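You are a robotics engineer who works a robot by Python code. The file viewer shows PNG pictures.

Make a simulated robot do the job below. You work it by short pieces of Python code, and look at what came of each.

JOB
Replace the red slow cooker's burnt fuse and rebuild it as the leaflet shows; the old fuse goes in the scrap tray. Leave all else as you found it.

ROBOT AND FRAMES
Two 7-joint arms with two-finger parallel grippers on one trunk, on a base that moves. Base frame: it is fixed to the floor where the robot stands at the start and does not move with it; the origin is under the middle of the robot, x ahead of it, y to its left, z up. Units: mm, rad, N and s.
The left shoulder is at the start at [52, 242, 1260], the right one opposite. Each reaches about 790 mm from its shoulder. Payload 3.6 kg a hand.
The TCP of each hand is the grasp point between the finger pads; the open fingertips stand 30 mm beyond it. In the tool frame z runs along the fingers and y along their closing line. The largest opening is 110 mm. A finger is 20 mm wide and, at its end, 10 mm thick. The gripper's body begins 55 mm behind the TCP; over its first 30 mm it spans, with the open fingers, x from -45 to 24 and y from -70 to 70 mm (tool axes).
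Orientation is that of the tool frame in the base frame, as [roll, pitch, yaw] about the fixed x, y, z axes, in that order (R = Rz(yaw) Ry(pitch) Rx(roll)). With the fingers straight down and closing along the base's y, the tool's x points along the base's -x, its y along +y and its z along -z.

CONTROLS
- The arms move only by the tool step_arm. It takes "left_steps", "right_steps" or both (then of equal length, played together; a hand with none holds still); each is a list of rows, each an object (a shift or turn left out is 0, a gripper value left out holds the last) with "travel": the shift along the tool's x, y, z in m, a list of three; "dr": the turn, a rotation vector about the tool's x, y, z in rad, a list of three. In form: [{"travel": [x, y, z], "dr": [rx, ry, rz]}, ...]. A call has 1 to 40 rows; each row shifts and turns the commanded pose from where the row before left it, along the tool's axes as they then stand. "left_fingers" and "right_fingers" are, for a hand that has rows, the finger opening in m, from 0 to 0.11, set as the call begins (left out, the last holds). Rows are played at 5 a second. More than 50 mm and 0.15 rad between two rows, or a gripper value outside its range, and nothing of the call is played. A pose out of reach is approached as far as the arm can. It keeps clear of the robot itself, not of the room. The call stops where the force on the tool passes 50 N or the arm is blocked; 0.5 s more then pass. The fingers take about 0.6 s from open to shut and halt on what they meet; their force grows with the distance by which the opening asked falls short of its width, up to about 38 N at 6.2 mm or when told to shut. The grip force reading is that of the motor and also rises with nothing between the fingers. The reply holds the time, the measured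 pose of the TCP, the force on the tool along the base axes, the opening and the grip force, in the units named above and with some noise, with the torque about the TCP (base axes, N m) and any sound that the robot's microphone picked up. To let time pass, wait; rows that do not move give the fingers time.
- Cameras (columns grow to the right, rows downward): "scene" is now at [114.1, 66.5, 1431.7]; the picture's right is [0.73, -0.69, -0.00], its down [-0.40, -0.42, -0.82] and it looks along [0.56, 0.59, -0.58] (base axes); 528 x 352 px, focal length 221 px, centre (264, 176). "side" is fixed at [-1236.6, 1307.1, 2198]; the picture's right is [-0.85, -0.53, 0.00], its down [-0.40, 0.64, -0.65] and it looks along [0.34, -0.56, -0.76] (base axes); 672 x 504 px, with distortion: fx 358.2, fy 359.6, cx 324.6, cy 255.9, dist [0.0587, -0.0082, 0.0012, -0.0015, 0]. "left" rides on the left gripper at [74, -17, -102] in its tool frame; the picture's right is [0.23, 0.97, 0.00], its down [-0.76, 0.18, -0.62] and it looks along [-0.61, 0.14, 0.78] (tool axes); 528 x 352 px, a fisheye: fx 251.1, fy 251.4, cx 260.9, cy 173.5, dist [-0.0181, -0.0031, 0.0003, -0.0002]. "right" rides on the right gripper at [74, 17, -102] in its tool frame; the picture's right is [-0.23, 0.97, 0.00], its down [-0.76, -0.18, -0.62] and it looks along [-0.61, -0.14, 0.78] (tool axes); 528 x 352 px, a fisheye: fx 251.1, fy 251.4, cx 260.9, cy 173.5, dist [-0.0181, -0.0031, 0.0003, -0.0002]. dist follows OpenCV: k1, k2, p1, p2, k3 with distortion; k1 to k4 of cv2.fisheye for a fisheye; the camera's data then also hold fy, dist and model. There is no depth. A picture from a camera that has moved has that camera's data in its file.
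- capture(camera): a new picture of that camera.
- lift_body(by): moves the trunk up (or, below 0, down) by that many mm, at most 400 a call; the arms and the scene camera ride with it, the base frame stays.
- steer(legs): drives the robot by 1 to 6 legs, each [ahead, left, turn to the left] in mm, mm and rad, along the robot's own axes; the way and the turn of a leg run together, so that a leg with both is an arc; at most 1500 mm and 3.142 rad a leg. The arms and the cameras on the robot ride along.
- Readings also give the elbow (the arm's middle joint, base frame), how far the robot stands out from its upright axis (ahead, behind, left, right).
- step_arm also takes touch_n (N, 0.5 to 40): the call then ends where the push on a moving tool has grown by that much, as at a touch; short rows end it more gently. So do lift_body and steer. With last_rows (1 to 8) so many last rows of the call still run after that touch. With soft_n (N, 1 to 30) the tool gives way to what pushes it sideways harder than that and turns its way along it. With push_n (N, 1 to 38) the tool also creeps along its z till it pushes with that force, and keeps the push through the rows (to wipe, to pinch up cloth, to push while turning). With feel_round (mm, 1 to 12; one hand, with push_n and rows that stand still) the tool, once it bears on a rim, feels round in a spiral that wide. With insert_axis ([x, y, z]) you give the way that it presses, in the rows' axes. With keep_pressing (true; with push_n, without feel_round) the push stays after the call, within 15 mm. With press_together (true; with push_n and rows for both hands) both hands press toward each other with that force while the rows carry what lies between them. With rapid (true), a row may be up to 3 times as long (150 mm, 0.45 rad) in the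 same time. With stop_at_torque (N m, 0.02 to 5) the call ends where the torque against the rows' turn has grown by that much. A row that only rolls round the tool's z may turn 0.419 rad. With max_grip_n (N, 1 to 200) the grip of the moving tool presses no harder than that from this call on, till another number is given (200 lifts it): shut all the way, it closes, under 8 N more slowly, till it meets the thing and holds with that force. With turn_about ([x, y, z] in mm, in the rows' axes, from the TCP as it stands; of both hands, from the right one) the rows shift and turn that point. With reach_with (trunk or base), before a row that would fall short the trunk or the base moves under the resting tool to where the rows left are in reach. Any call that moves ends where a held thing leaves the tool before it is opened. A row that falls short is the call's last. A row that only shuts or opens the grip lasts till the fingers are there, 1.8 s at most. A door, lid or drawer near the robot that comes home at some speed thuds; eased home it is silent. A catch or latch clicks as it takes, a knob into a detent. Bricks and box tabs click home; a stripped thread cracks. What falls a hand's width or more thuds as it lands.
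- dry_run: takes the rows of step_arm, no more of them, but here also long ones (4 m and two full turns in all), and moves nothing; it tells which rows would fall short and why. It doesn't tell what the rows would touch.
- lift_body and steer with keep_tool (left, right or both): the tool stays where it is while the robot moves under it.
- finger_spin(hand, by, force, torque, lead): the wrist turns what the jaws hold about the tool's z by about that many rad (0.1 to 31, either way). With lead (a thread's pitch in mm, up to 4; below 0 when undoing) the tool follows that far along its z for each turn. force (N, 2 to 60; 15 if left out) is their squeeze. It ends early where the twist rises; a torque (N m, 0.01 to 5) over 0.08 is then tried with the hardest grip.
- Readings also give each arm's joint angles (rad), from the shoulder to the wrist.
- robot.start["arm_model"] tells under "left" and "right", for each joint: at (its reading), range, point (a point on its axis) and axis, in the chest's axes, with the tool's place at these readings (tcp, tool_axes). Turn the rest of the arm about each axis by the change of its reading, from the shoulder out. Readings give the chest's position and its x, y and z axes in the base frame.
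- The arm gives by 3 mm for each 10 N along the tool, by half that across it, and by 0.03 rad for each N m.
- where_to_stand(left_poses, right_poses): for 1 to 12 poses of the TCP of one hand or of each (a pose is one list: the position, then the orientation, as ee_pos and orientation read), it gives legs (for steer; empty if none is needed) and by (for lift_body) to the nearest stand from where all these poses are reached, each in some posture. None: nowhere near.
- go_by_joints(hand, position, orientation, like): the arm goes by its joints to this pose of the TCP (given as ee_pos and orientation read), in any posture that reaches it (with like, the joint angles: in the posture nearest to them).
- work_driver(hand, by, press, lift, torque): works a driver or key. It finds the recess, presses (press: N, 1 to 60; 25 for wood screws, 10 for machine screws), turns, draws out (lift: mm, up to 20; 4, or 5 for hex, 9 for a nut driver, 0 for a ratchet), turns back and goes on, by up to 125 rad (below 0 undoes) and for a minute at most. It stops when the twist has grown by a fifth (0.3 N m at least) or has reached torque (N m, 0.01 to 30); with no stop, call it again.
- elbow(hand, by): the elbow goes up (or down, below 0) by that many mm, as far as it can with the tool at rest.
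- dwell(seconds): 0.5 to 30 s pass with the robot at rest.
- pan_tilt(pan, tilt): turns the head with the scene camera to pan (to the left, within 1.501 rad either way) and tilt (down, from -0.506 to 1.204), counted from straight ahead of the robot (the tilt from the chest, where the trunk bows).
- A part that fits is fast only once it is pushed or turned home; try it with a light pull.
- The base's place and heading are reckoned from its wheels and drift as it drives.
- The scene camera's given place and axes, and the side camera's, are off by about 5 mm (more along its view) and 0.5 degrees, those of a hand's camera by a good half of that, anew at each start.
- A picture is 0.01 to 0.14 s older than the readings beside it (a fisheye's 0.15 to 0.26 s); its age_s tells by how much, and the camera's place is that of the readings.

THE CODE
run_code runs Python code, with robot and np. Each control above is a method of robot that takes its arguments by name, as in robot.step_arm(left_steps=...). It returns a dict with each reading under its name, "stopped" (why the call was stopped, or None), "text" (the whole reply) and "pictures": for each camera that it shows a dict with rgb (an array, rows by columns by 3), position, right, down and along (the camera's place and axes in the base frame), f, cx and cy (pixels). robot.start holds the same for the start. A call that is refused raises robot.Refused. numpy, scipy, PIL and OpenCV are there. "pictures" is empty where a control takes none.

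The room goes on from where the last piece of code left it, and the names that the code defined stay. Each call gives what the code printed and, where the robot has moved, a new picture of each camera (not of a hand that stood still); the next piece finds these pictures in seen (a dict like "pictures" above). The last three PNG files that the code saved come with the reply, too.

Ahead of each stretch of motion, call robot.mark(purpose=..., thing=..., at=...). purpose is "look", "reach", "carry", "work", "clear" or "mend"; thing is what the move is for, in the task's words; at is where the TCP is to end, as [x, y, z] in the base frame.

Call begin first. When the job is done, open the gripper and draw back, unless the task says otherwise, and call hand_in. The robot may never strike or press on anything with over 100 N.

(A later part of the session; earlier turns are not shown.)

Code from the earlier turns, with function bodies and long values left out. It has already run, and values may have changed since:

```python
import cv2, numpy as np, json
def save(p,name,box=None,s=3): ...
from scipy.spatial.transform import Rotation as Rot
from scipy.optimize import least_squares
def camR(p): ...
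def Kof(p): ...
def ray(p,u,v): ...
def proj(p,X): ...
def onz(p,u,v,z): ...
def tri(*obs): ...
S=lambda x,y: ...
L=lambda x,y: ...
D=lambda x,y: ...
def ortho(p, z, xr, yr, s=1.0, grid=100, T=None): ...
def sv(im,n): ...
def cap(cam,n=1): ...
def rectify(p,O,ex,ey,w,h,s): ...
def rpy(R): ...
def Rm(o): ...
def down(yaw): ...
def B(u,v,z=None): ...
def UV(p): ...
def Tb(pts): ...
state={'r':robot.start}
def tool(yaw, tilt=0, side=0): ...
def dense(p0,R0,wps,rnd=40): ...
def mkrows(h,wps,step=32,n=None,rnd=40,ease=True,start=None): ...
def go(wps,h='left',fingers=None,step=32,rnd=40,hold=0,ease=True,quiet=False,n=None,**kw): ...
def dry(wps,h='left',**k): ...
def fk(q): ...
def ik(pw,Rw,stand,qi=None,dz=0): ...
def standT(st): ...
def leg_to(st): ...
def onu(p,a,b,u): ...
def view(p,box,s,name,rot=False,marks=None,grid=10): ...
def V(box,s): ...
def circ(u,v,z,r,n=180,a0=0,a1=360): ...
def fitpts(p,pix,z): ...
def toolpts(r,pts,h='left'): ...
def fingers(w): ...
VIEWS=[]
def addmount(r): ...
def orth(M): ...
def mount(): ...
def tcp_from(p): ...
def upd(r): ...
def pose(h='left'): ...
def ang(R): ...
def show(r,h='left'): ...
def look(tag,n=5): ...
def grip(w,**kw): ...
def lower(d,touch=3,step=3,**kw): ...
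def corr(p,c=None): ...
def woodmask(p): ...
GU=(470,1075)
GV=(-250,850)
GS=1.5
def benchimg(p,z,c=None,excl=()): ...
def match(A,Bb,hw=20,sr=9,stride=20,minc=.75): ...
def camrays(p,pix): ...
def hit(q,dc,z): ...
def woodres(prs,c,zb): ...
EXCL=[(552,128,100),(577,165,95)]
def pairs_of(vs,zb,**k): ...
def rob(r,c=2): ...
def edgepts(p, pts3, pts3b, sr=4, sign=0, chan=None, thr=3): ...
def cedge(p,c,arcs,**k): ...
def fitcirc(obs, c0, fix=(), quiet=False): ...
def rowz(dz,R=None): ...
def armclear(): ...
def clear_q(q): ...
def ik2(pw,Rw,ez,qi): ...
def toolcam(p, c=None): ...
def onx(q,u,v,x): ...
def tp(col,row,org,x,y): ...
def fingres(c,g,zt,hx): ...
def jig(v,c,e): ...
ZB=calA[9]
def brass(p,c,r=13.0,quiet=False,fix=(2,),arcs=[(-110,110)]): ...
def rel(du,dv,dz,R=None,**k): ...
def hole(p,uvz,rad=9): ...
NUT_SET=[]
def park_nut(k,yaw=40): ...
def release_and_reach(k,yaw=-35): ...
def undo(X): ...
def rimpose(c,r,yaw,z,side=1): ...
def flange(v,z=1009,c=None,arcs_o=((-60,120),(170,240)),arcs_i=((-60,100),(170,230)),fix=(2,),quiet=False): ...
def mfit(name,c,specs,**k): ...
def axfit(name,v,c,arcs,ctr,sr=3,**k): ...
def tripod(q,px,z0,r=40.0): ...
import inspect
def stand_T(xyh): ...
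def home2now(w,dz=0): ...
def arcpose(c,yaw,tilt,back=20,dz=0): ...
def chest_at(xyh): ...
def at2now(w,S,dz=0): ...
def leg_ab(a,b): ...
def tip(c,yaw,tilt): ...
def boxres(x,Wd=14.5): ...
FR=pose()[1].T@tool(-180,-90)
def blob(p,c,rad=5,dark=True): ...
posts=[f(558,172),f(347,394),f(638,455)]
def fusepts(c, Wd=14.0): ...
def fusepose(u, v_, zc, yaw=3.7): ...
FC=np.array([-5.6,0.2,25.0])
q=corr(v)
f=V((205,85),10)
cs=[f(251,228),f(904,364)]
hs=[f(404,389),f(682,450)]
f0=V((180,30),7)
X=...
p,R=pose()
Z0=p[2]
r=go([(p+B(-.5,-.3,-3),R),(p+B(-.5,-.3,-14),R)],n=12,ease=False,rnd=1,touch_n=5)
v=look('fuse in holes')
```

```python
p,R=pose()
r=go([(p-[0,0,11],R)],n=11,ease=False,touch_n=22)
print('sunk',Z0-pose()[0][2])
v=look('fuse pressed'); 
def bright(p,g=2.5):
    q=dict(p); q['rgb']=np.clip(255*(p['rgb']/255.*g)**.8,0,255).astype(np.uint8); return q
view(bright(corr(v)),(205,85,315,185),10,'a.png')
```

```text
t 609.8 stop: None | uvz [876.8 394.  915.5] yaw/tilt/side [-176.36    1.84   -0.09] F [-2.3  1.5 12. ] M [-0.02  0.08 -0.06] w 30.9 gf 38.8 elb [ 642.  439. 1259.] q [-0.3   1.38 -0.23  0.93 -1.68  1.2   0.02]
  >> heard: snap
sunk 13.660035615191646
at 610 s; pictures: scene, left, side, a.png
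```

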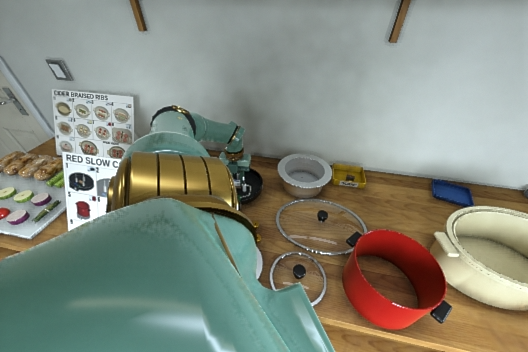

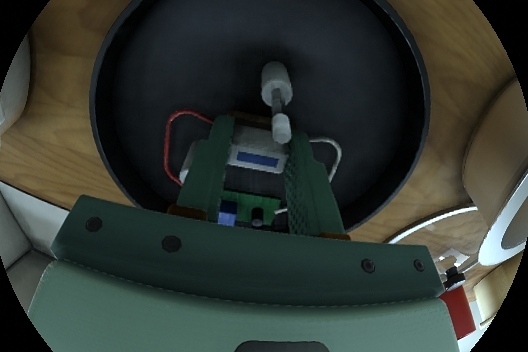

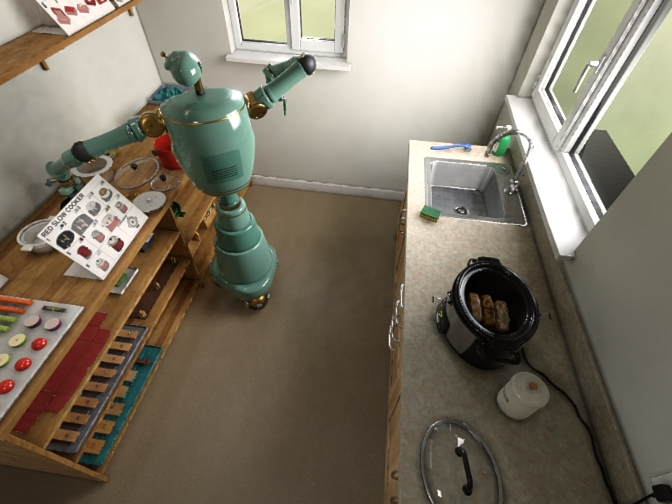

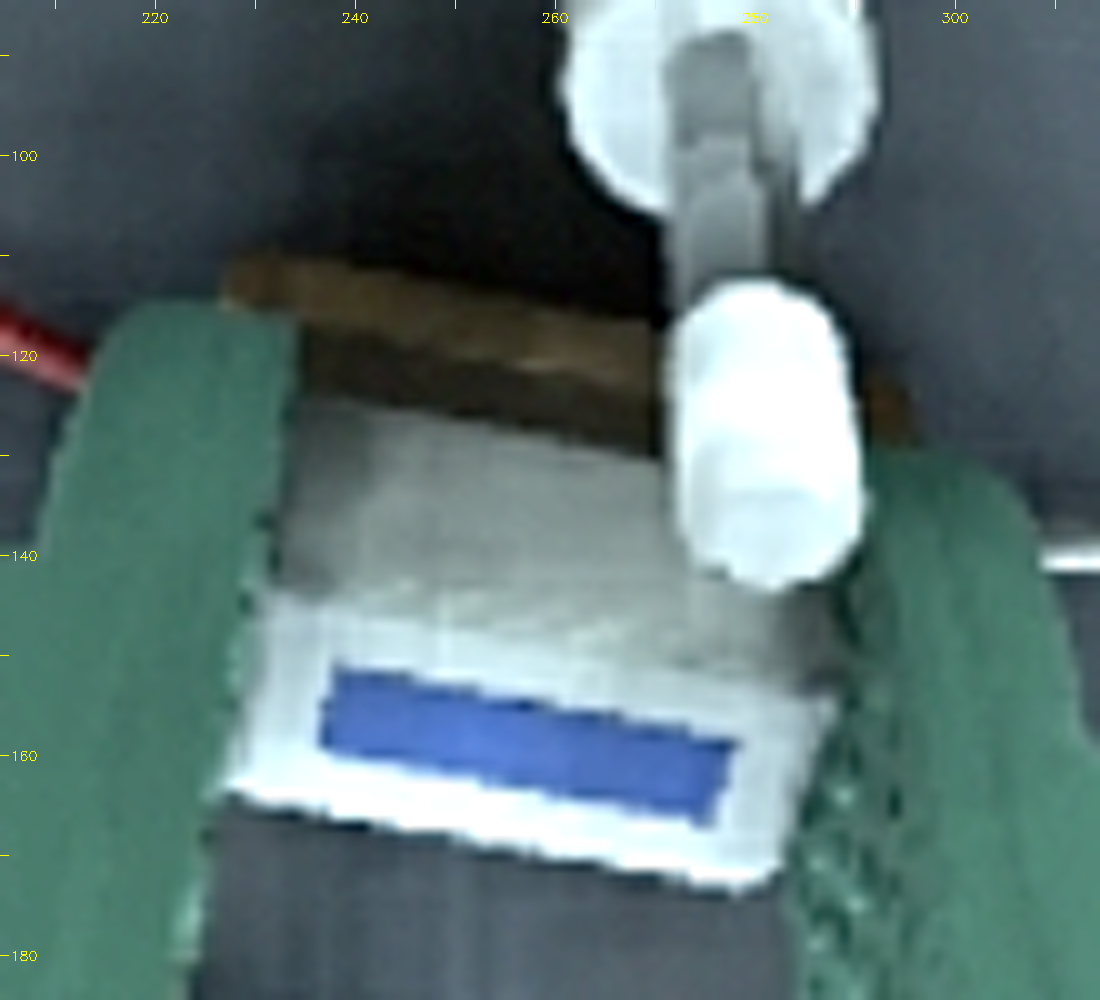

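```python
r=upd(robot.step_arm(left_steps=[rowz(1.5)]*3+[{'travel':[0,0,0]}]*2)); show(r)
Fz=r['left_contact_force'][2]
r=upd(robot.step_arm(left_steps=[rowz(0.7)]*7,touch_n=float(max(2.5,Fz+3.5)))); show(r)
v=look('fuse pulled lightly'); view(bright(corr(v)),(205,85,315,185),10,'a.png')
```

```text
t 610.9 stop: None | uvz [876.8 394.1 915.5] yaw/tilt/side [-176.37    1.84   -0.04] F [-2.1 -0.   2.3] M [-0.11  0.04  0.03] w 30.9 gf 37.2 elb [ 643.  442. 1259.] q [-0.32  1.39 -0.22  0.95 -1.66  1.19  0.03]
t 613.0 stop: stopped in row 7 (left hand): the force on the tool changed by as much as was asked; the commanded pose now lies on the row's line, as far along as the tool got | uvz [876.8 394.1 915.6] yaw/tilt/side [-176.33    1.85   -0.05] F [-0.6  0.4 -2.2] M [0.02 0.05 0.  ] w 30.9 gf 38.1 elb [ 644.  442. 1258.] q [-0.34  1.39 -0.22  0.95 -1.65  1.18  0.04]
  >> stopped in row 7 (left hand): the force on the tool changed by as much as was asked; the commanded pose now lies on the row's line, as far along as the tool got
at 613 s; pictures: scene, side, a.png
```

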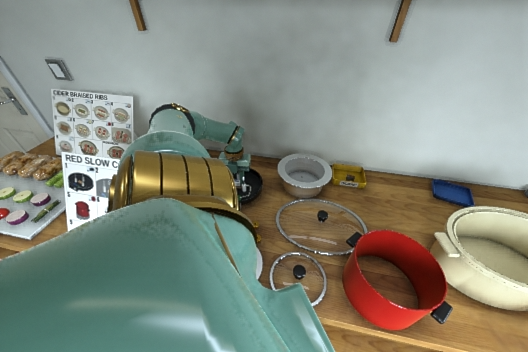

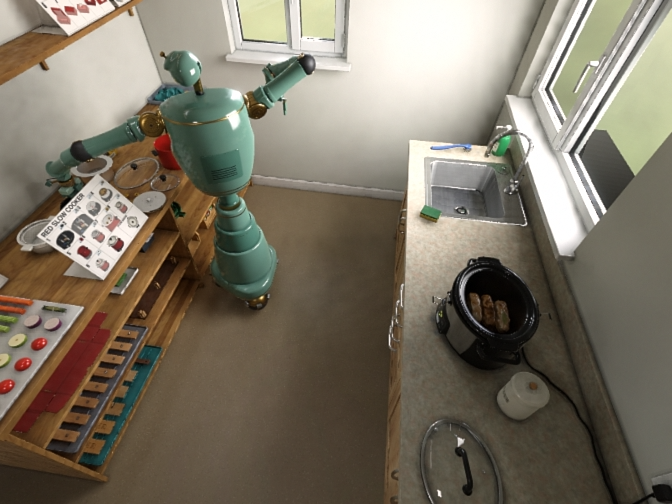

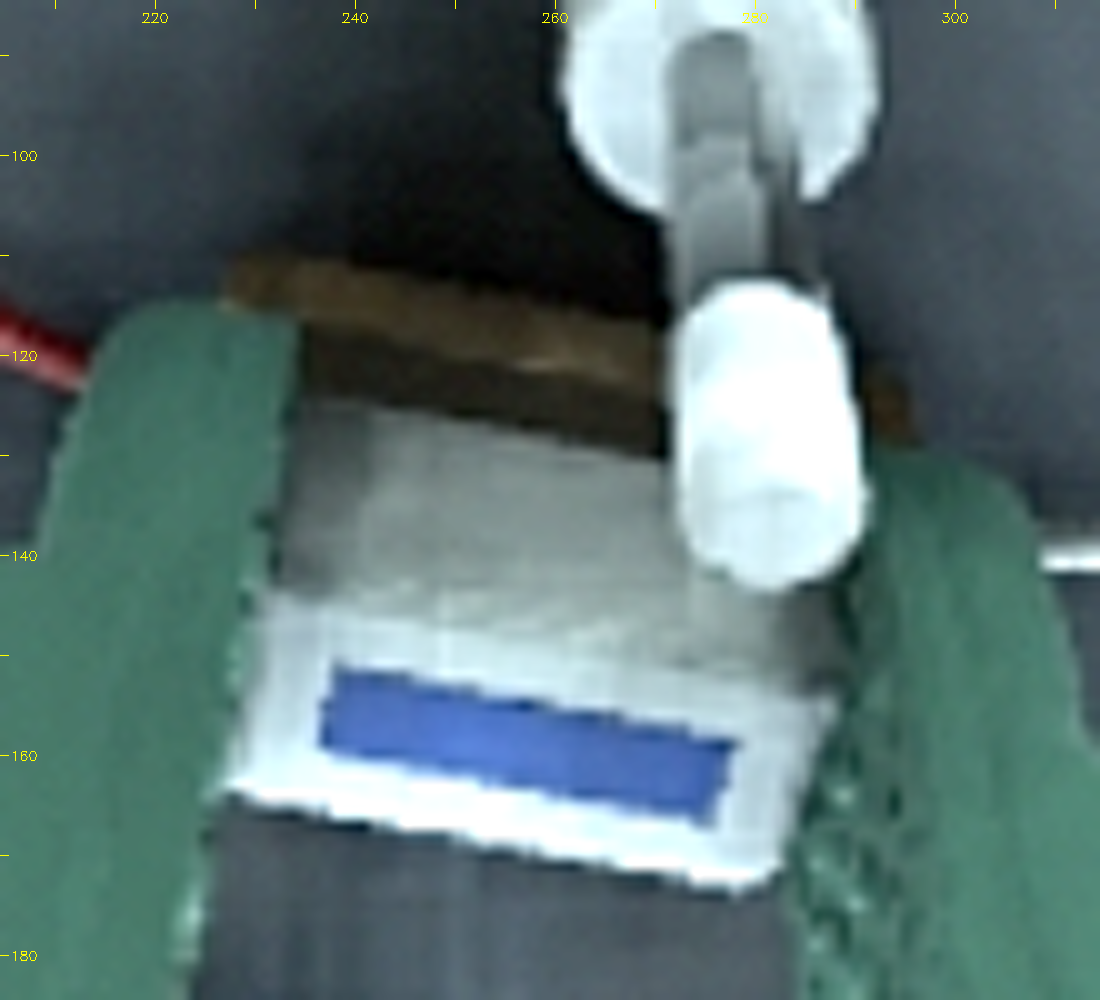

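```python
p,R=pose()
robot.mark(purpose='clear',thing='new fuse',at=list(map(float,B(850,375,1030))))
r=grip(42)
wp=[(p+[0,0,70],R),(B(850,375,1030),tool(-176.3))]
d=dry(wp)
if 'every row' in d['text']:
    r=go(wp,step=28,rnd=20,hold=2); print('clear',armclear())
    v=look('new fuse seated'); view(bright(corr(v),1.5),(130,0,420,220),4,'a.png')
```

```text
t 613.5 stop: None | uvz [877.9 395.  915.8] yaw/tilt/side [-176.42    1.73   -0.06] F [-0.9  0.  -0.7] M [ 0.01 -0.02  0.01] w 41.7 gf 0.0 elb [ 644.  443. 1262.] q [-0.34  1.4  -0.22  0.95 -1.65  1.19  0.04]
every row is in reach
t 615.4 stop: None | uvz [ 849.8  375.8 1031.6] yaw/tilt/side [-176.45   -0.08   -0.13] F [-0.9 -0.3 -0.2] M [ 0.01 -0.01 -0.01] w 41.7 gf 0.1 elb [ 654.  389. 1437.] q [-0.28  2.04 -0.9   1.44 -0.67  0.74 -0.  ]
clear 198
at 615 s; pictures: scene, left, side, a.png
```

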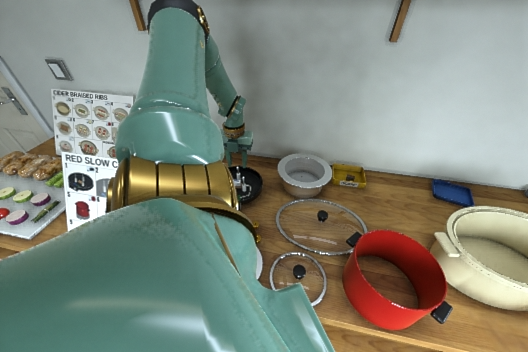

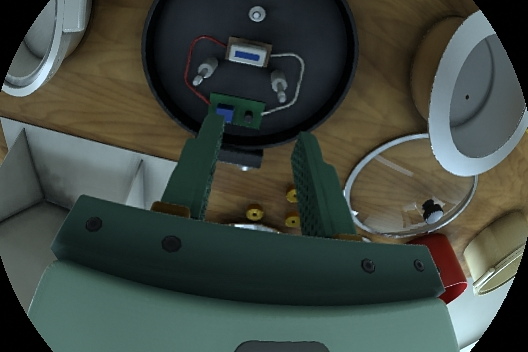

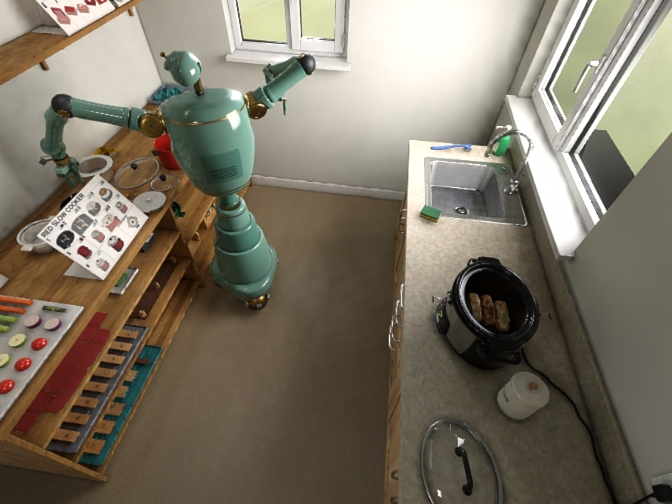

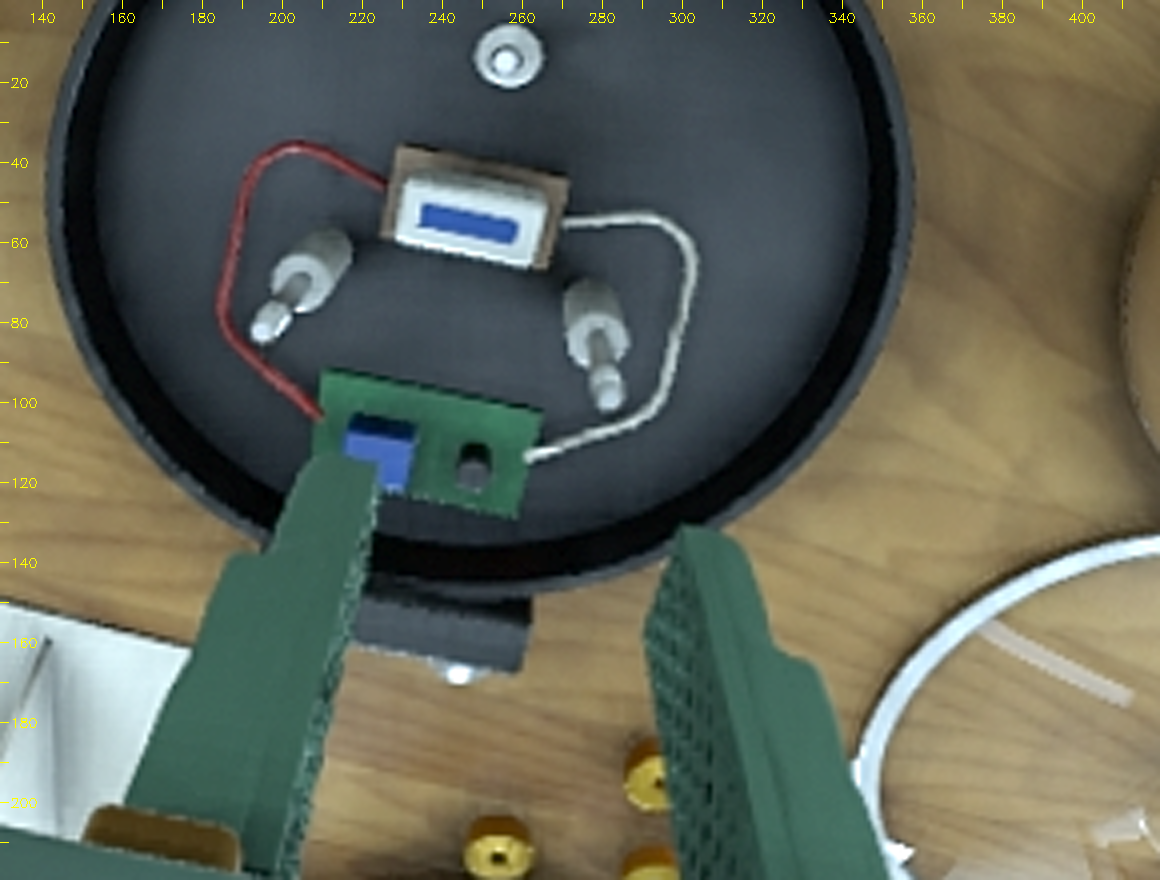

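```python
f=V((130,0),4); q=corr(VIEWS[-1])
tripod(q,[f(509,56),f(302,283),f(597,343)],906)
for n in NUT_SET[:1]: print(n, UV(onz(q,*hole(VIEWS[-1],(n[0]+3,n[1]-2,876),rad=3),876)).round(1))
Cp=np.array(state['r']['chest position']); CR=np.array(state['r']['chest axes']).T; qn=np.array(state['r']['left_joint angles'])
# leaflet as a leaning panel plus its foot
def leafdist(x):
    best=1e9
    for a_,b_ in [((480,863),(657,1134)),((657,1134),(698,863))]:
        a_=np.array(a_,float);b_=np.array(b_,float); t=np.clip((x[[0,2]]-a_)@(b_-a_)/((b_-a_)@(b_-a_)),0,1)
        best=min(best,np.hypot(np.linalg.norm(x[[0,2]]-a_-t*(b_-a_)),max(0,419-x[1])))
    return best
HP=np.array([[x,y,z] for x in (-45,24) for y in (-70,70) for z in (-55,-100)]+[[0,y,30] for y in (-35,35)]+[[95,-17,-102],[95,-17,-130]],float)
def simj(qa,qb,n=21,pr=True):
    out=[]
    for t in np.linspace(0,1,n):
        p_,R_,pts=fk(qa+(qb-qa)*t); pw=CR@p_+Cp; Rw=CR@R_
        Hh=np.array([UV(x) for x in HP@Rw.T+pw]); out.append((t,*UV(pw),min(leafdist(x) for x in Hh),Hh[:,2].min(),Hh[:,0].max(),clear_q(qa+(qb-qa)*t)[0]))
    out=np.array(out)
    if pr: print(out[::2].round(1))
    return out
np.set_printoptions(suppress=True,linewidth=150)
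for tgt,ez in [((640,270,1020),1400),((600,280,1010),1380),((700,250,1030),1400)]:
    qq,e=ik2(B(*tgt),tool(3.7),ez,np.array([0.25,1.95,-1.0,1.9,2.7,-0.6,0.9])); print(tgt,qq.round(2),round(e,1),clear_q(qq))
    o=simj(qn,qq,pr=tgt[0]==640); print('min leaflet',o[:,4].min().round(),'min z',o[:,5].min().round(),'max u',o[:,6].max().round(),'arm',o[:,7].min())
```

```text
z 907.5 centre [872.91 395.22] radii [40.2 39.8 40. ] angles [3.39 3.39 2.89]
[649.276 329.313 893.697] [649.4 326.5 876. ]
(640, 270, 1020) [ 0.72  1.95 -1.4   2.35  1.55 -1.03  1.89] 0.0 (159, array([ 608.,  486., 1400.]))
[[   0.   848.3  377.7 1030.7  133.  1000.6  941.9  198. ]
 [   0.1  847.2  340.8 1027.1  109.7  991.   921.1  191. ]
 [   0.2  847.4  311.3 1028.9  104.6  988.7  897.3  179. ]
 [   0.3  846.6  290.5 1032.5  118.1  990.7  899.   165. ]
 [   0.4  842.1  278.2 1034.8  111.6  994.2  890.2  152. ]
 [   0.5  831.1  272.4 1034.1   91.1  996.4  875.3  143. ]
 [   0.6  811.5  270.9 1029.9   61.3  996.1  862.5  139. ]
 [   0.7  781.9  271.  1023.6   79.   993.4  834.5  139. ]
 [   0.8  742.5  271.  1017.9   83.8  989.4  792.4  144. ]
 [   0.9  694.3  270.4 1015.7   69.9  984.9  739.4  151. ]
 [   1.   640.   270.  1020.    77.6  990.   689.4  159. ]]
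min leaflet 61.0 min z 985.0 max u 942.0 arm 139.0
(600, 280, 1010) [ 0.98  1.96 -1.7   2.47  1.39 -1.1   2.02] 0.0 (150, array([ 593.,  507., 1380.]))
min leaflet 34.0 min z 973.0 max u 942.0 arm 113.0
(700, 250, 1030) [ 0.53  1.9  -1.12  2.14  1.78 -1.06  1.71] 0.0 (181, array([ 625.,  464., 1400.]))
min leaflet 98.0 min z 991.0 max u 942.0 arm 168.0
at 615 s; pictures: none, as the robot has not moved
```

```python
for tgt,ez in [((630,275,1010),1440),((630,275,1010),1470),((600,285,1000),1460),((600,285,1000),1480)]:
    qq,e=ik2(B(*tgt),tool(3.7),ez,np.array([0.25,2.2,-1.0,2.1,2.4,-0.6,1.3])); print(tgt,qq.round(2),round(e,1),clear_q(qq))
    o=simj(qn,qq,pr=False); print('min leaflet',o[:,4].min().round(),'min z',o[:,5].min().round(),'max u',o[:,6].max().round(),'arm',o[:,7].min())
for i in (42,43,44,48,49):
    p_,R_=tcp_from(VIEWS[i]); print(i,VIEWS[i]['tag'],UV(p_).round(1),ang(R_).round(1))
save(VIEWS[48],'a.png',s=2); save(VIEWS[49],'b.png',s=2); save(VIEWS[47],'c.png',s=2)
```

```text
(630, 275, 1010) [ 0.16  2.02 -1.05  2.37  1.37 -0.73  1.98] 0.0 (155, array([ 629.,  437., 1440.]))
min leaflet 59.0 min z 974.0 max u 942.0 arm 142.0
(630, 275, 1010) [-0.21  2.15 -0.84  2.37  1.2  -0.47  2.12] 0.0 (155, array([ 643.,  379., 1470.]))
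min leaflet 60.0 min z 973.0 max u 942.0 arm 149.0
(600, 285, 1000) [-0.26  2.12 -0.87  2.45  0.88 -0.51  2.43] 0.0 (154, array([ 648.,  378., 1460.]))
min leaflet 44.0 min z 959.0 max u 942.0 arm 132.0
(600, 285, 1000) [-0.54  2.29 -0.75  2.45  0.34 -0.36  3.  ] 0.7 (154, array([ 657.,  309., 1474.]))
min leaflet 39.0 min z 959.0 max u 942.0 arm 136.0
42 heater released [562.5 275.3 903.5] [20.1  0.1  0.1]
43 over shield [869.4 400.4 987.8] [ 3.3  0.3 -0.3]
44 astride knob [870.  401.  940.9] [3.8 0.  0.1]
48 shield down [548.4 316.3 915.9] [ 3.7 -0.1  0.1]
49 shield released [548.4 316.7 915.4] [ 3.7 -0.2  0.1]
at 615 s; pictures: a.png, b.png, c.png
```

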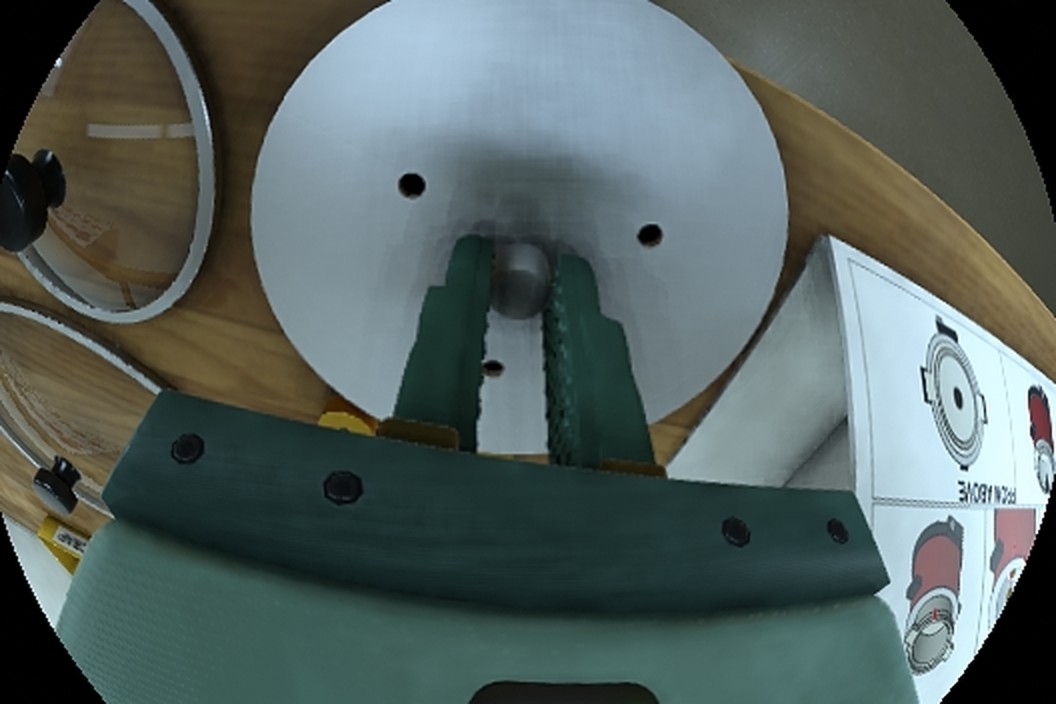

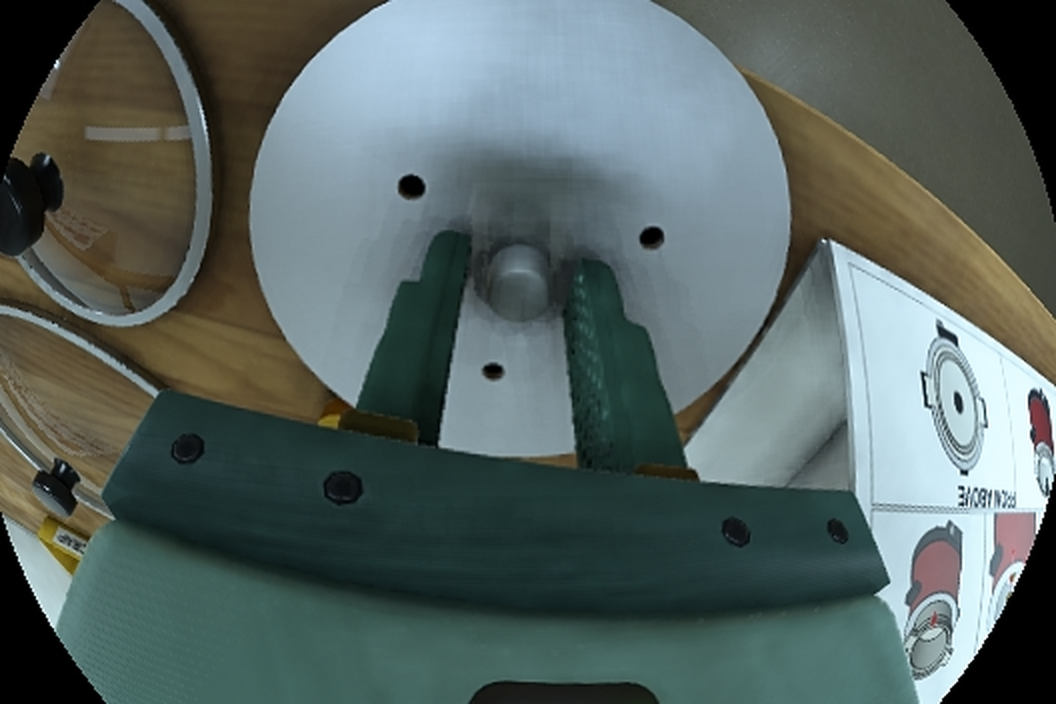

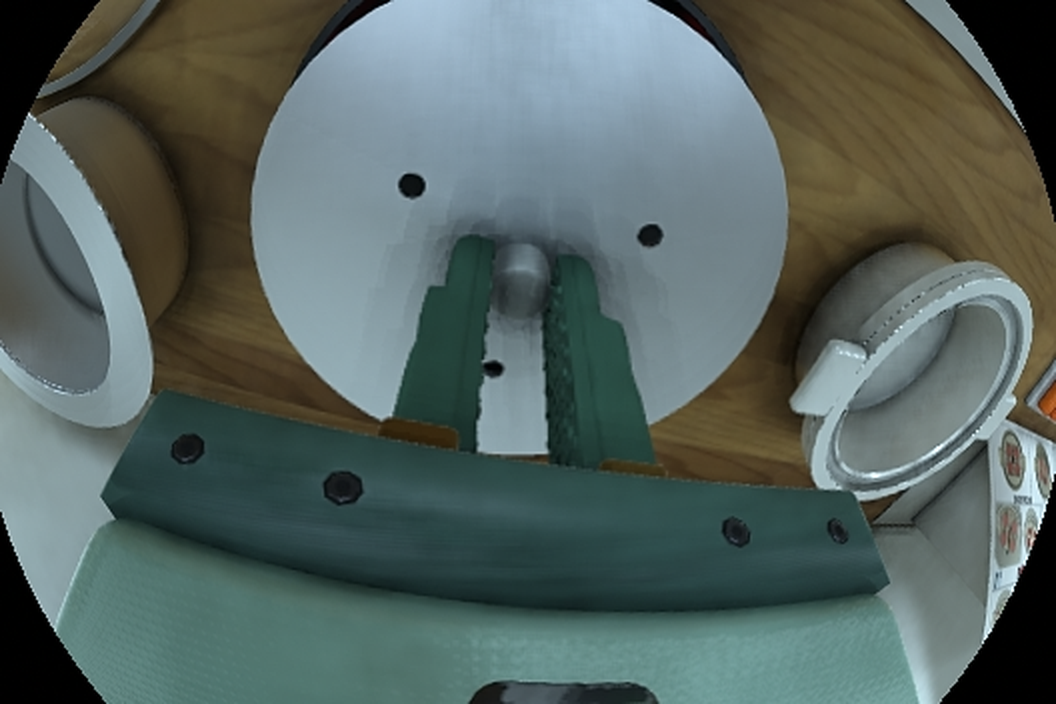

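```python
tgt=(660,262,1015)
qq,e=ik2(B(*tgt),tool(3.7),1425,np.array([0.3,2.0,-1.1,2.25,1.6,-0.8,1.8])); print(qq.round(2),e)
o=simj(qn,qq,pr=False); print('min leaflet',o[:,4].min().round(),'min z',o[:,5].min().round(),'arm',o[:,7].min())
robot.mark(purpose='reach',thing='shield',at=list(map(float,B(549,314,915.5))))
r=upd(robot.go_by_joints(hand='left',position=list(map(float,B(*tgt))),orientation=list(map(float,rpy(tool(3.7)))),like=list(map(float,qq)))); show(r)
wp=[(B(560,308,975),tool(3.7)),(B(549,314,948),tool(3.7))]
if r['stopped'] is None and r['left_joint angles'][5]<0:
    d=dry(wp)
    if 'every row' in d['text']:
        r=go(wp,fingers=30,step=30,rnd=20,hold=2); print('clear',armclear())
v=look('over parked shield')
```

```text
[ 0.28  1.97 -1.05  2.27  1.57 -0.84  1.84] 5.30313977472922e-05
min leaflet 78.0 min z 981.0 arm 155.0
t 618.4 stop: None | uvz [ 659.6  262.9 1015. ] yaw/tilt/side [ 3.69 -0.03 -0.21] F [-0.6  0.2 -0.9] M [-0.01 -0.02  0.01] w 41.7 gf 0.1 elb [ 633.  442. 1432.] q [ 0.23  1.98 -1.02  2.28  1.55 -0.8   1.84]
every row is in reach
t 620.3 stop: None | uvz [550.  312.4 947. ] yaw/tilt/side [3.6  0.06 0.29] F [ 0.9 -0.   0.2] M [ 0.01 -0.04 -0.02] w 29.8 gf 0.0 elb [ 640.  451. 1374.] q [ 0.26  1.81 -1.48  2.46  0.7  -0.82  2.5 ]
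clear 123
at 620 s; pictures: scene, left, side
```

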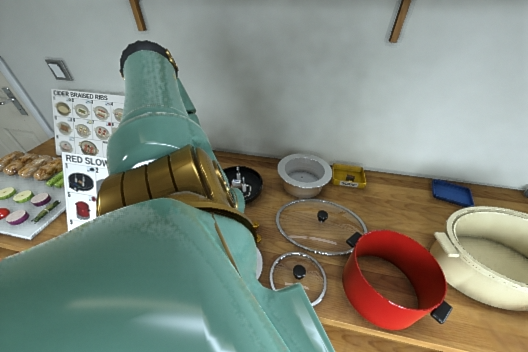

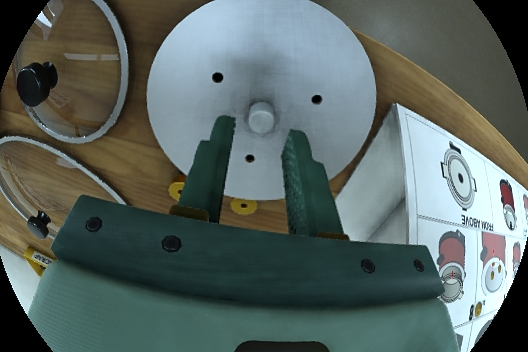

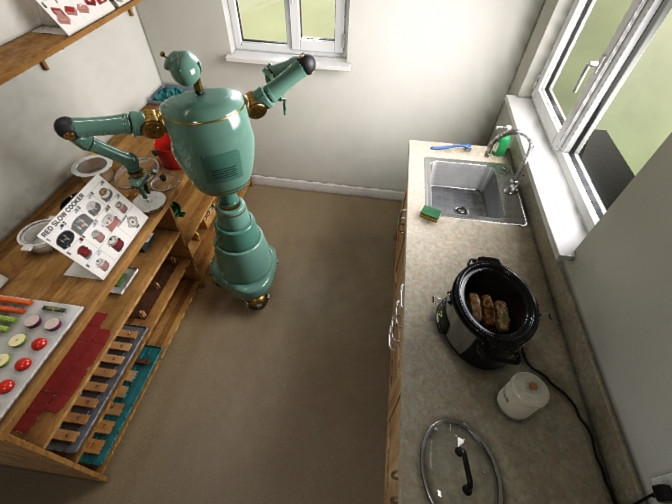

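```python
def tri3(v,px,z0,rad=8):
    q=corr(v); px=[blob(v,p,rad) for p in px]; z,c,a=tripod(q,px,z0); p,R=tcp_from(v)
    print('   rel to tcp',(np.r_[c,z]-UV(p)).round(2),'yaw',round(a-ang(R)[0],2),'px',np.round(px,1).tolist()); return np.r_[c,z],a
c_,a_=tri3(VIEWS[-1],[(218,77),(317,99),(250,158)],884,7)
for i in (45,47,49): tri3(VIEWS[i],[(206,93),(325,118),(246,185)],UV(tcp_from(VIEWS[i])[0])[2]-32)
```

```text
z 882.9 centre [550.69 313.95] radii [39.96 40.05 39.99] angles [3.4  3.38 3.28]
   rel to tcp [  0.64   1.53 -64.09] yaw -0.24 px [[217.2, 77.1], [316.3, 99.0], [249.5, 158.0]]
z 911.8 centre [869.48 399.53] radii [39.35 39.85 40.79] angles [2.73 4.73 3.12]
   rel to tcp [ -0.46  -0.75 -29.45] yaw -0.27 px [[205.6, 92.7], [324.6, 117.7], [244.5, 186.6]]
z 959.8 centre [870.51 399.82] radii [39.32 40.55 40.13] angles [3.31 3.61 1.95]
   rel to tcp [ -0.17  -0.93 -31.53] yaw -0.83 px [[205.5, 92.4], [324.6, 117.3], [243.2, 183.9]]
z 884.6 centre [548.23 316.56] radii [39.93 40.07 40.  ] angles [3.79 3.8  3.63]
   rel to tcp [ -0.17  -0.19 -30.74] yaw 0.03 px [[205.3, 93.0], [325.3, 118.3], [246.1, 185.1]]
at 620 s; pictures: none, as the robot has not moved
```

```python
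r=go([(B(550.9,314.1,930),tool(3.4)),(B(550.9,314.1,915.2),tool(3.4))],step=7,rnd=4,touch_n=4,hold=1)
if r['stopped'] is None: r=grip(0)
v=look('shield regripped'); SH_V=v
def setW(v,x,piv):
    # x = du,dv,dz,dyaw(mrad) about the pivot
    Wr=Rot.from_euler('z',x[3]/1000).as_matrix(); q=dict(v); q['W']=(Wr,piv-Wr@piv+B(*x[:3])); return q
def locate(v,refs,x0=(0,0,0,0),excl=(),quiet=False,minc=.72):
    piv=tcp_from(v)[0]; x=np.array(x0,float); ex=list(excl)
    rims=[benchimg(w,ZB,excl=ex) for w in refs]
    for it in range(2):
        vq=setW(v,x,piv); im=benchimg(vq,ZB,excl=ex); data=[]
        for w,ri in zip(refs,rims):
            ms=match(im,ri,stride=12,minc=minc)
            if len(ms)<2: continue
            da=camrays(v,proj(corr(vq),Tb(np.array([[*m[0],ZB] for m in ms])))); data.append((da,np.array([m[1] for m in ms]),np.array([m[2] for m in ms])))
        if not data: print('no match'); return None
        def res(y,w=True):
            q=corr(setW(v,y,piv)); return np.concatenate([(np.einsum('nij,nj->ni',Wt,hit(q,da,ZB)-tg) if w else hit(q,da,ZB)-tg).ravel() for da,tg,Wt in data])
        s=least_squares(res,x,loss='soft_l1',f_scale=.3); x=s.x
    sd=np.sqrt(np.diag(np.linalg.inv(s.jac.T@s.jac)))*max(1e-3,1.5*np.median(np.abs(s.fun)))
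    if not quiet: print('offset',x.round(2),'sd',sd.round(2),'n',len(s.fun)//2,'mad mm',np.median(np.abs(res(x,False))).round(2),'| tcp in ref frame',(UV(piv)+x[:3]).round(2),'yaw',round(ang(tcp_from(v)[1])[0]+np.degrees(x[3]/1000),2))
    return x
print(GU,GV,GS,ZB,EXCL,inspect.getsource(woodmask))
vs=[w for w in VIEWS if w['tag']=='new fuse seated'][0]
x=locate(vs,[VIEWS[50]],x0=(-2,4,0,0),excl=[(870,400,125)])
if x is not None:
    f=V((130,0),4); tripod(corr(setW(vs,x,tcp_from(vs)[0])),[f(509,56),f(302,283),f(597,343)],906)
    tripod(corr(VIEWS[50]),[f(323,367),f(673,262),f(578,570)],906)
```

```text
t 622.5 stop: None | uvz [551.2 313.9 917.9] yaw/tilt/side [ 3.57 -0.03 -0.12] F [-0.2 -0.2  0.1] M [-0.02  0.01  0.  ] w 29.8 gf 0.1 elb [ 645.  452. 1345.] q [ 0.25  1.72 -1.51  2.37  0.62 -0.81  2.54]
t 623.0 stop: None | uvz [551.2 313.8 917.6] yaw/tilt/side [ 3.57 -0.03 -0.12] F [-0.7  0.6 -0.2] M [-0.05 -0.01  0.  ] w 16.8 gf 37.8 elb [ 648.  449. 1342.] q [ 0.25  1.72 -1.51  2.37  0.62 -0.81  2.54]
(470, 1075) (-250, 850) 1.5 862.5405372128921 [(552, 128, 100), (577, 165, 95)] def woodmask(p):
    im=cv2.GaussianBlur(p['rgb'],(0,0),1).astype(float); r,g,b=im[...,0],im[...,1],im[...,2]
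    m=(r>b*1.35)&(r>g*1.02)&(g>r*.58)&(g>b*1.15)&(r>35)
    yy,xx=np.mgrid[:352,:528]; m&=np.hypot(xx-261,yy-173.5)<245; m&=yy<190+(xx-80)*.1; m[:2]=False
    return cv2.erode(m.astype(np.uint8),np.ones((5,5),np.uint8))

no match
at 623 s; pictures: scene, left, side
```

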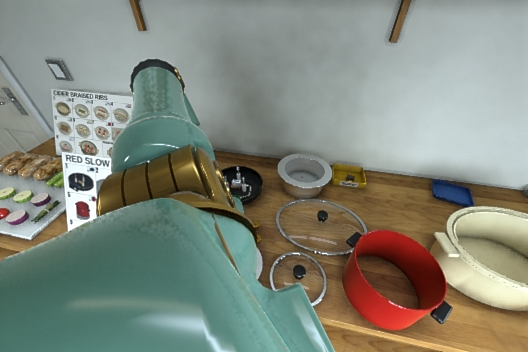

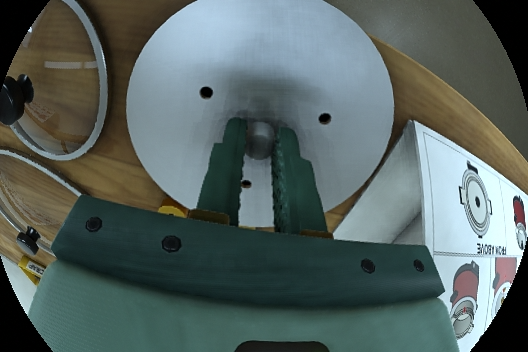

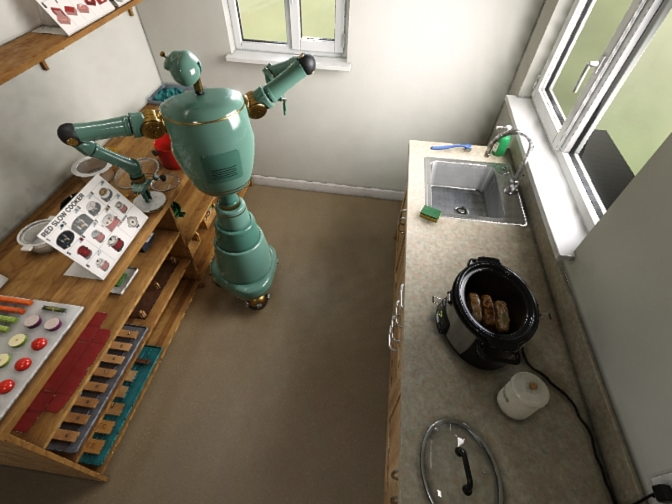

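```python
tri3(SH_V,[(206,93),(325,118),(246,184)],886,8)
def locate(v,refs,x0=(0,0,0,0),excl=(),quiet=False,minc=.7,hw=12):
    piv=tcp_from(v)[0]; x=np.array(x0,float); ex=list(excl)
    rims=[benchimg(w,ZB,excl=ex) for w in refs]
    for it in range(2):
        vq=setW(v,x,piv); im=benchimg(vq,ZB,excl=ex); data=[]
        for w,ri in zip(refs,rims):
            ms=match(im,ri,hw=hw,sr=6 if it==0 else 3,stride=8,minc=minc)
            if len(ms)<2: continue
            da=camrays(v,proj(corr(vq),Tb(np.array([[*m[0],ZB] for m in ms])))); data.append((da,np.array([m[1] for m in ms]),np.array([m[2] for m in ms])))
        if not data: print('no match'); return None
        def res(y,w=True):
            q=corr(setW(v,y,piv)); return np.concatenate([(np.einsum('nij,nj->ni',Wt,hit(q,da,ZB)-tg) if w else hit(q,da,ZB)-tg).ravel() for da,tg,Wt in data])
        s=least_squares(res,x,loss='soft_l1',f_scale=.3); x=s.x
    sd=np.sqrt(np.diag(np.linalg.inv(s.jac.T@s.jac)))*max(1e-3,1.5*np.median(np.abs(s.fun)))
    if not quiet: print('offset',x.round(2),'sd',sd.round(2),'n',len(s.fun)//2,'mad mm',np.median(np.abs(res(x,False))).round(2),'| tcp in ref frame',(UV(piv)+x[:3]).round(2),'yaw',round(ang(tcp_from(v)[1])[0]+np.degrees(x[3]/1000),2))
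    return x
f=V((130,0),4)
for i in (36,43,46,47,50,59):
    print(i,VIEWS[i]['tag'])
    x=locate(vs,[VIEWS[i]],x0=(-2,4,0,0),excl=[(870,400,115)])
    if x is not None: tripod(corr(setW(vs,x,tcp_from(vs)[0])),[f(509,56),f(302,283),f(597,343)],906)
print('studs seen in 50 and 59')
tripod(corr(VIEWS[50]),[f(323,367),f(673,262),f(578,570)],906)
tripod(corr(VIEWS[59]),[f(378,268),f(629,186),f(567,423)],906)
print('holes in 43'); save(VIEWS[43],'a.png',s=2)
```

```text
z 884.8 centre [551.67 312.41] radii [39.18 40.89 39.93] angles [2.67 2.45 0.43]
   rel to tcp [  0.47  -1.35 -32.81] yaw -1.72 px [[205.9, 92.1], [324.3, 118.1], [241.6, 182.6]]
36 over heater
offset [-4.68  6.21  0.22 10.29] sd [0.06 0.12 0.18 0.3 ] n 28 mad mm 0.19 | tcp in ref frame [ 845.11  382.03 1031.89] yaw -175.86
z 907.7 centre [868.03 401.67] radii [40.2 39.8 40. ] angles [3.98 3.98 3.48]
43 over shield
offset [-4.43  4.48 -1.17 10.61] sd [0.03 0.04 0.06 0.14] n 79 mad mm 0.12 | tcp in ref frame [ 845.36  380.29 1030.49] yaw -175.84
z 906.3 centre [868.27 399.95] radii [40.2 39.8 40. ] angles [4.  4.  3.5]
46 shield lifted 15
offset [-4.74  4.77 -1.02  9.86] sd [0.04 0.06 0.09 0.23] n 60 mad mm 0.16 | tcp in ref frame [ 845.05  380.59 1030.64] yaw -175.88
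z 906.4 centre [867.97 400.22] radii [40.2 39.8 40. ] angles [3.96 3.96 3.45]
47 shield lifted 50
offset [-4.67  4.4  -1.96 10.32] sd [0.06 0.08 0.12 0.25] n 58 mad mm 0.18 | tcp in ref frame [ 845.12  380.21 1029.7 ] yaw -175.86
z 905.5 centre [868.04 399.86] radii [40.2 39.8 40. ] angles [3.98 3.99 3.48]
50 over old fuse
offset [-0.02  1.77  2.97 -3.35] sd [1.38 0.55 1.5  3.9 ] n 9 mad mm 0.24 | tcp in ref frame [ 849.78  377.58 1034.63] yaw -176.64
z 910.4 centre [872.96 396.91] radii [40.2 39.8 40. ] angles [3.2 3.2 2.7]
59 socket from above
offset [-2.04  4.43 -0.68  6.89] sd [0.17 0.11 0.21 0.37] n 14 mad mm 0.13 | tcp in ref frame [ 847.75  380.24 1030.98] yaw -176.05
z 906.8 centre [870.73 399.81] radii [40.2 39.8 40. ] angles [3.79 3.79 3.28]
studs seen in 50 and 59
z 905.0 centre [869.86 399.68] radii [39.9  40.27 39.84] angles [4.13 3.73 3.47]
z 908.5 centre [870.82 400.74] radii [39.51 40.41 40.08] angles [4.78 4.96 3.74]
holes in 43
at 623 s; pictures: a.png
```

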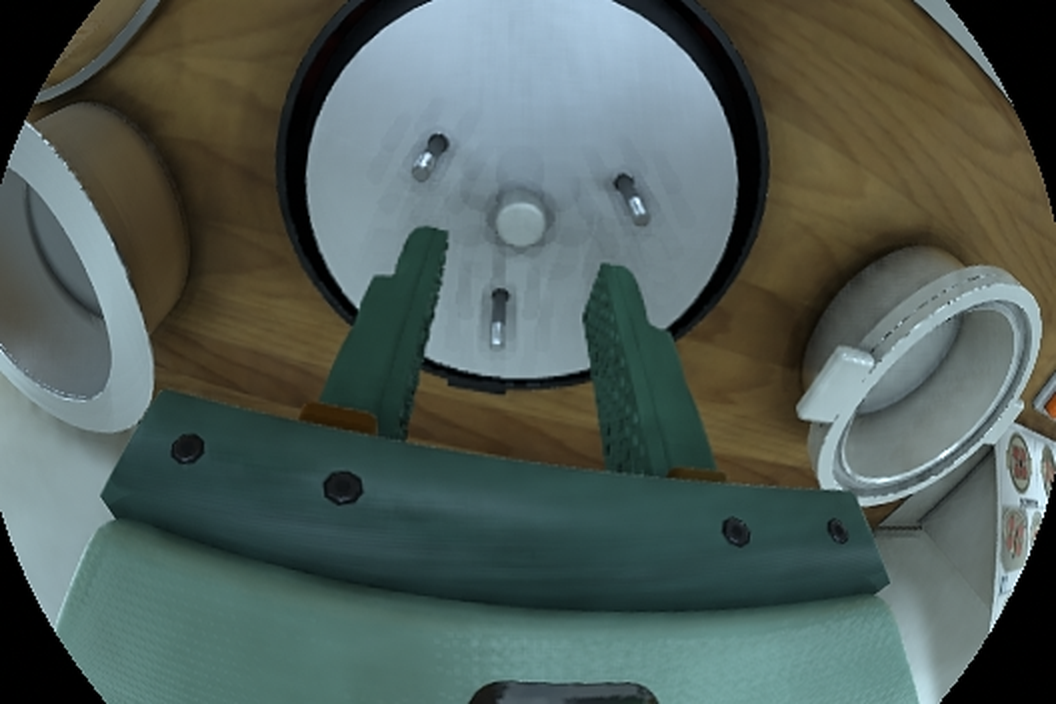

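```python
ex=[(870,400,115)]
for a,px in ((50,[f(323,367),f(673,262),f(578,570)]),(59,[f(378,268),f(629,186),f(567,423)])):
    for b in (43,47):
        print(a,'in frame of',b)
        x=locate(VIEWS[a],[VIEWS[b]],excl=ex)
        if x is not None: tripod(corr(setW(VIEWS[a],x,tcp_from(VIEWS[a])[0])),px,906)
print('59 in 50'); x=locate(VIEWS[59],[VIEWS[50]],excl=ex); tripod(corr(setW(VIEWS[59],x,tcp_from(VIEWS[59])[0])),[f(378,268),f(629,186),f(567,423)],906)
v5=[w for w in VIEWS if w['tag']=='fuse over base'][0]
print('fuse over base in 43'); x=locate(v5,[VIEWS[43],VIEWS[47]],x0=(-5,0,0,8),excl=ex); tripod(corr(setW(v5,x,tcp_from(v5)[0])),posts,906)
for i in (44,45,46,47):
    print(i,'in 43'); locate(VIEWS[i],[VIEWS[43]],excl=ex)
```

```text
50 in frame of 43
no match
50 in frame of 47
no match
59 in frame of 43
offset [-1.29 -3.06  1.97  9.19] sd [0.69 1.56 1.47 4.96] n 9 mad mm 0.23 | tcp in ref frame [ 868.9   398.28 1075.14] yaw 93.95
z 910.4 centre [869.54 397.69] radii [39.51 40.41 40.08] angles [5.3  5.49 4.27]
59 in frame of 47
offset [-3.15 -7.61  6.19  5.42] sd [ 6.75  6.3   7.13 30.59] n 3 mad mm 0.2 | tcp in ref frame [ 867.04  393.73 1079.36] yaw 93.73
z 914.7 centre [867.67 393.13] radii [39.51 40.41 40.08] angles [5.09 5.27 4.05]
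59 in 50
offset [-1.41 -2.36  0.09  1.24] sd [0.02 0.07 0.05 0.23] n 107 mad mm 0.17 | tcp in ref frame [ 868.78  398.98 1073.26] yaw 93.49
z 908.6 centre [869.41 398.38] radii [39.51 40.41 40.08] angles [4.85 5.03 3.81]
fuse over base in 43
offset [-6.41 -0.17 -0.96  8.55] sd [0.04 0.07 0.09 0.21] n 140 mad mm 0.19 | tcp in ref frame [ 869.81  397.95 1021.87] yaw -175.83
z 906.7 centre [868.23 400.05] radii [40.3 39.8 39.9] angles [3.9  4.15 3.4 ]
44 in 43
offset [ 0.28 -0.43  2.9   1.21] sd [0.03 0.05 0.04 0.17] n 71 mad mm 0.13 | tcp in ref frame [870.23 400.62 943.79] yaw 3.83
45 in 43
offset [ 0.14  0.49  0.15 -0.07] sd [0.02 0.04 0.04 0.14] n 70 mad mm 0.12 | tcp in ref frame [870.05 400.79 941.38] yaw 3.79
46 in 43
offset [ 0.45 -0.16 -0.09  0.93] sd [0.03 0.06 0.05 0.18] n 86 mad mm 0.16 | tcp in ref frame [870.45 400.13 956.48] yaw 3.8
47 in 43
offset [-0.14 -0.11  0.85  0.06] sd [0.01 0.03 0.02 0.08] n 93 mad mm 0.11 | tcp in ref frame [870.51 400.66 992.24] yaw 3.79
at 623 s; pictures: none, as the robot has not moved
```

```python
p,R=pose()
robot.mark(purpose='carry',thing='shield',at=list(map(float,B(873.5,397,941))))
wp=[(p+[0,0,28],R),(B(635,312,962),tool(3.4)),(B(748,312,997),tool(3.4)),(B(873.5,397,997),tool(3.3)),(B(873.5,397,987),tool(3.3))]
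d=dry(wp,step=30,rnd=35)
if 'every row' in d['text']:
    r=go(wp,step=30,rnd=35,hold=2); print('clear',armclear())
    v=look('shield over studs'); x=locate(v,[VIEWS[43],VIEWS[47]],x0=(-4,3,0,8),excl=ex)
    view(bright(corr(v),1.2),(180,60,360,210),6,'a.png')
```

```text
every row is in reach
t 626.7 stop: None | uvz [872.5 397.6 986.8] yaw/tilt/side [3.12 0.21 0.02] F [-0.7 -0.3 -1.2] M [-0.02  0.01 -0.02] w 16.8 gf 38.2 elb [ 650.  444. 1356.] q [ 0.32  1.73 -1.16  1.21  2.41 -0.98  0.63]
clear 177
offset [-3.18  4.66 -1.77  8.1 ] sd [0.04 0.07 0.06 0.21] n 186 mad mm 0.21 | tcp in ref frame [869.36 402.29 985.02] yaw 3.58
at 627 s; pictures: scene, left, side, a.png
```

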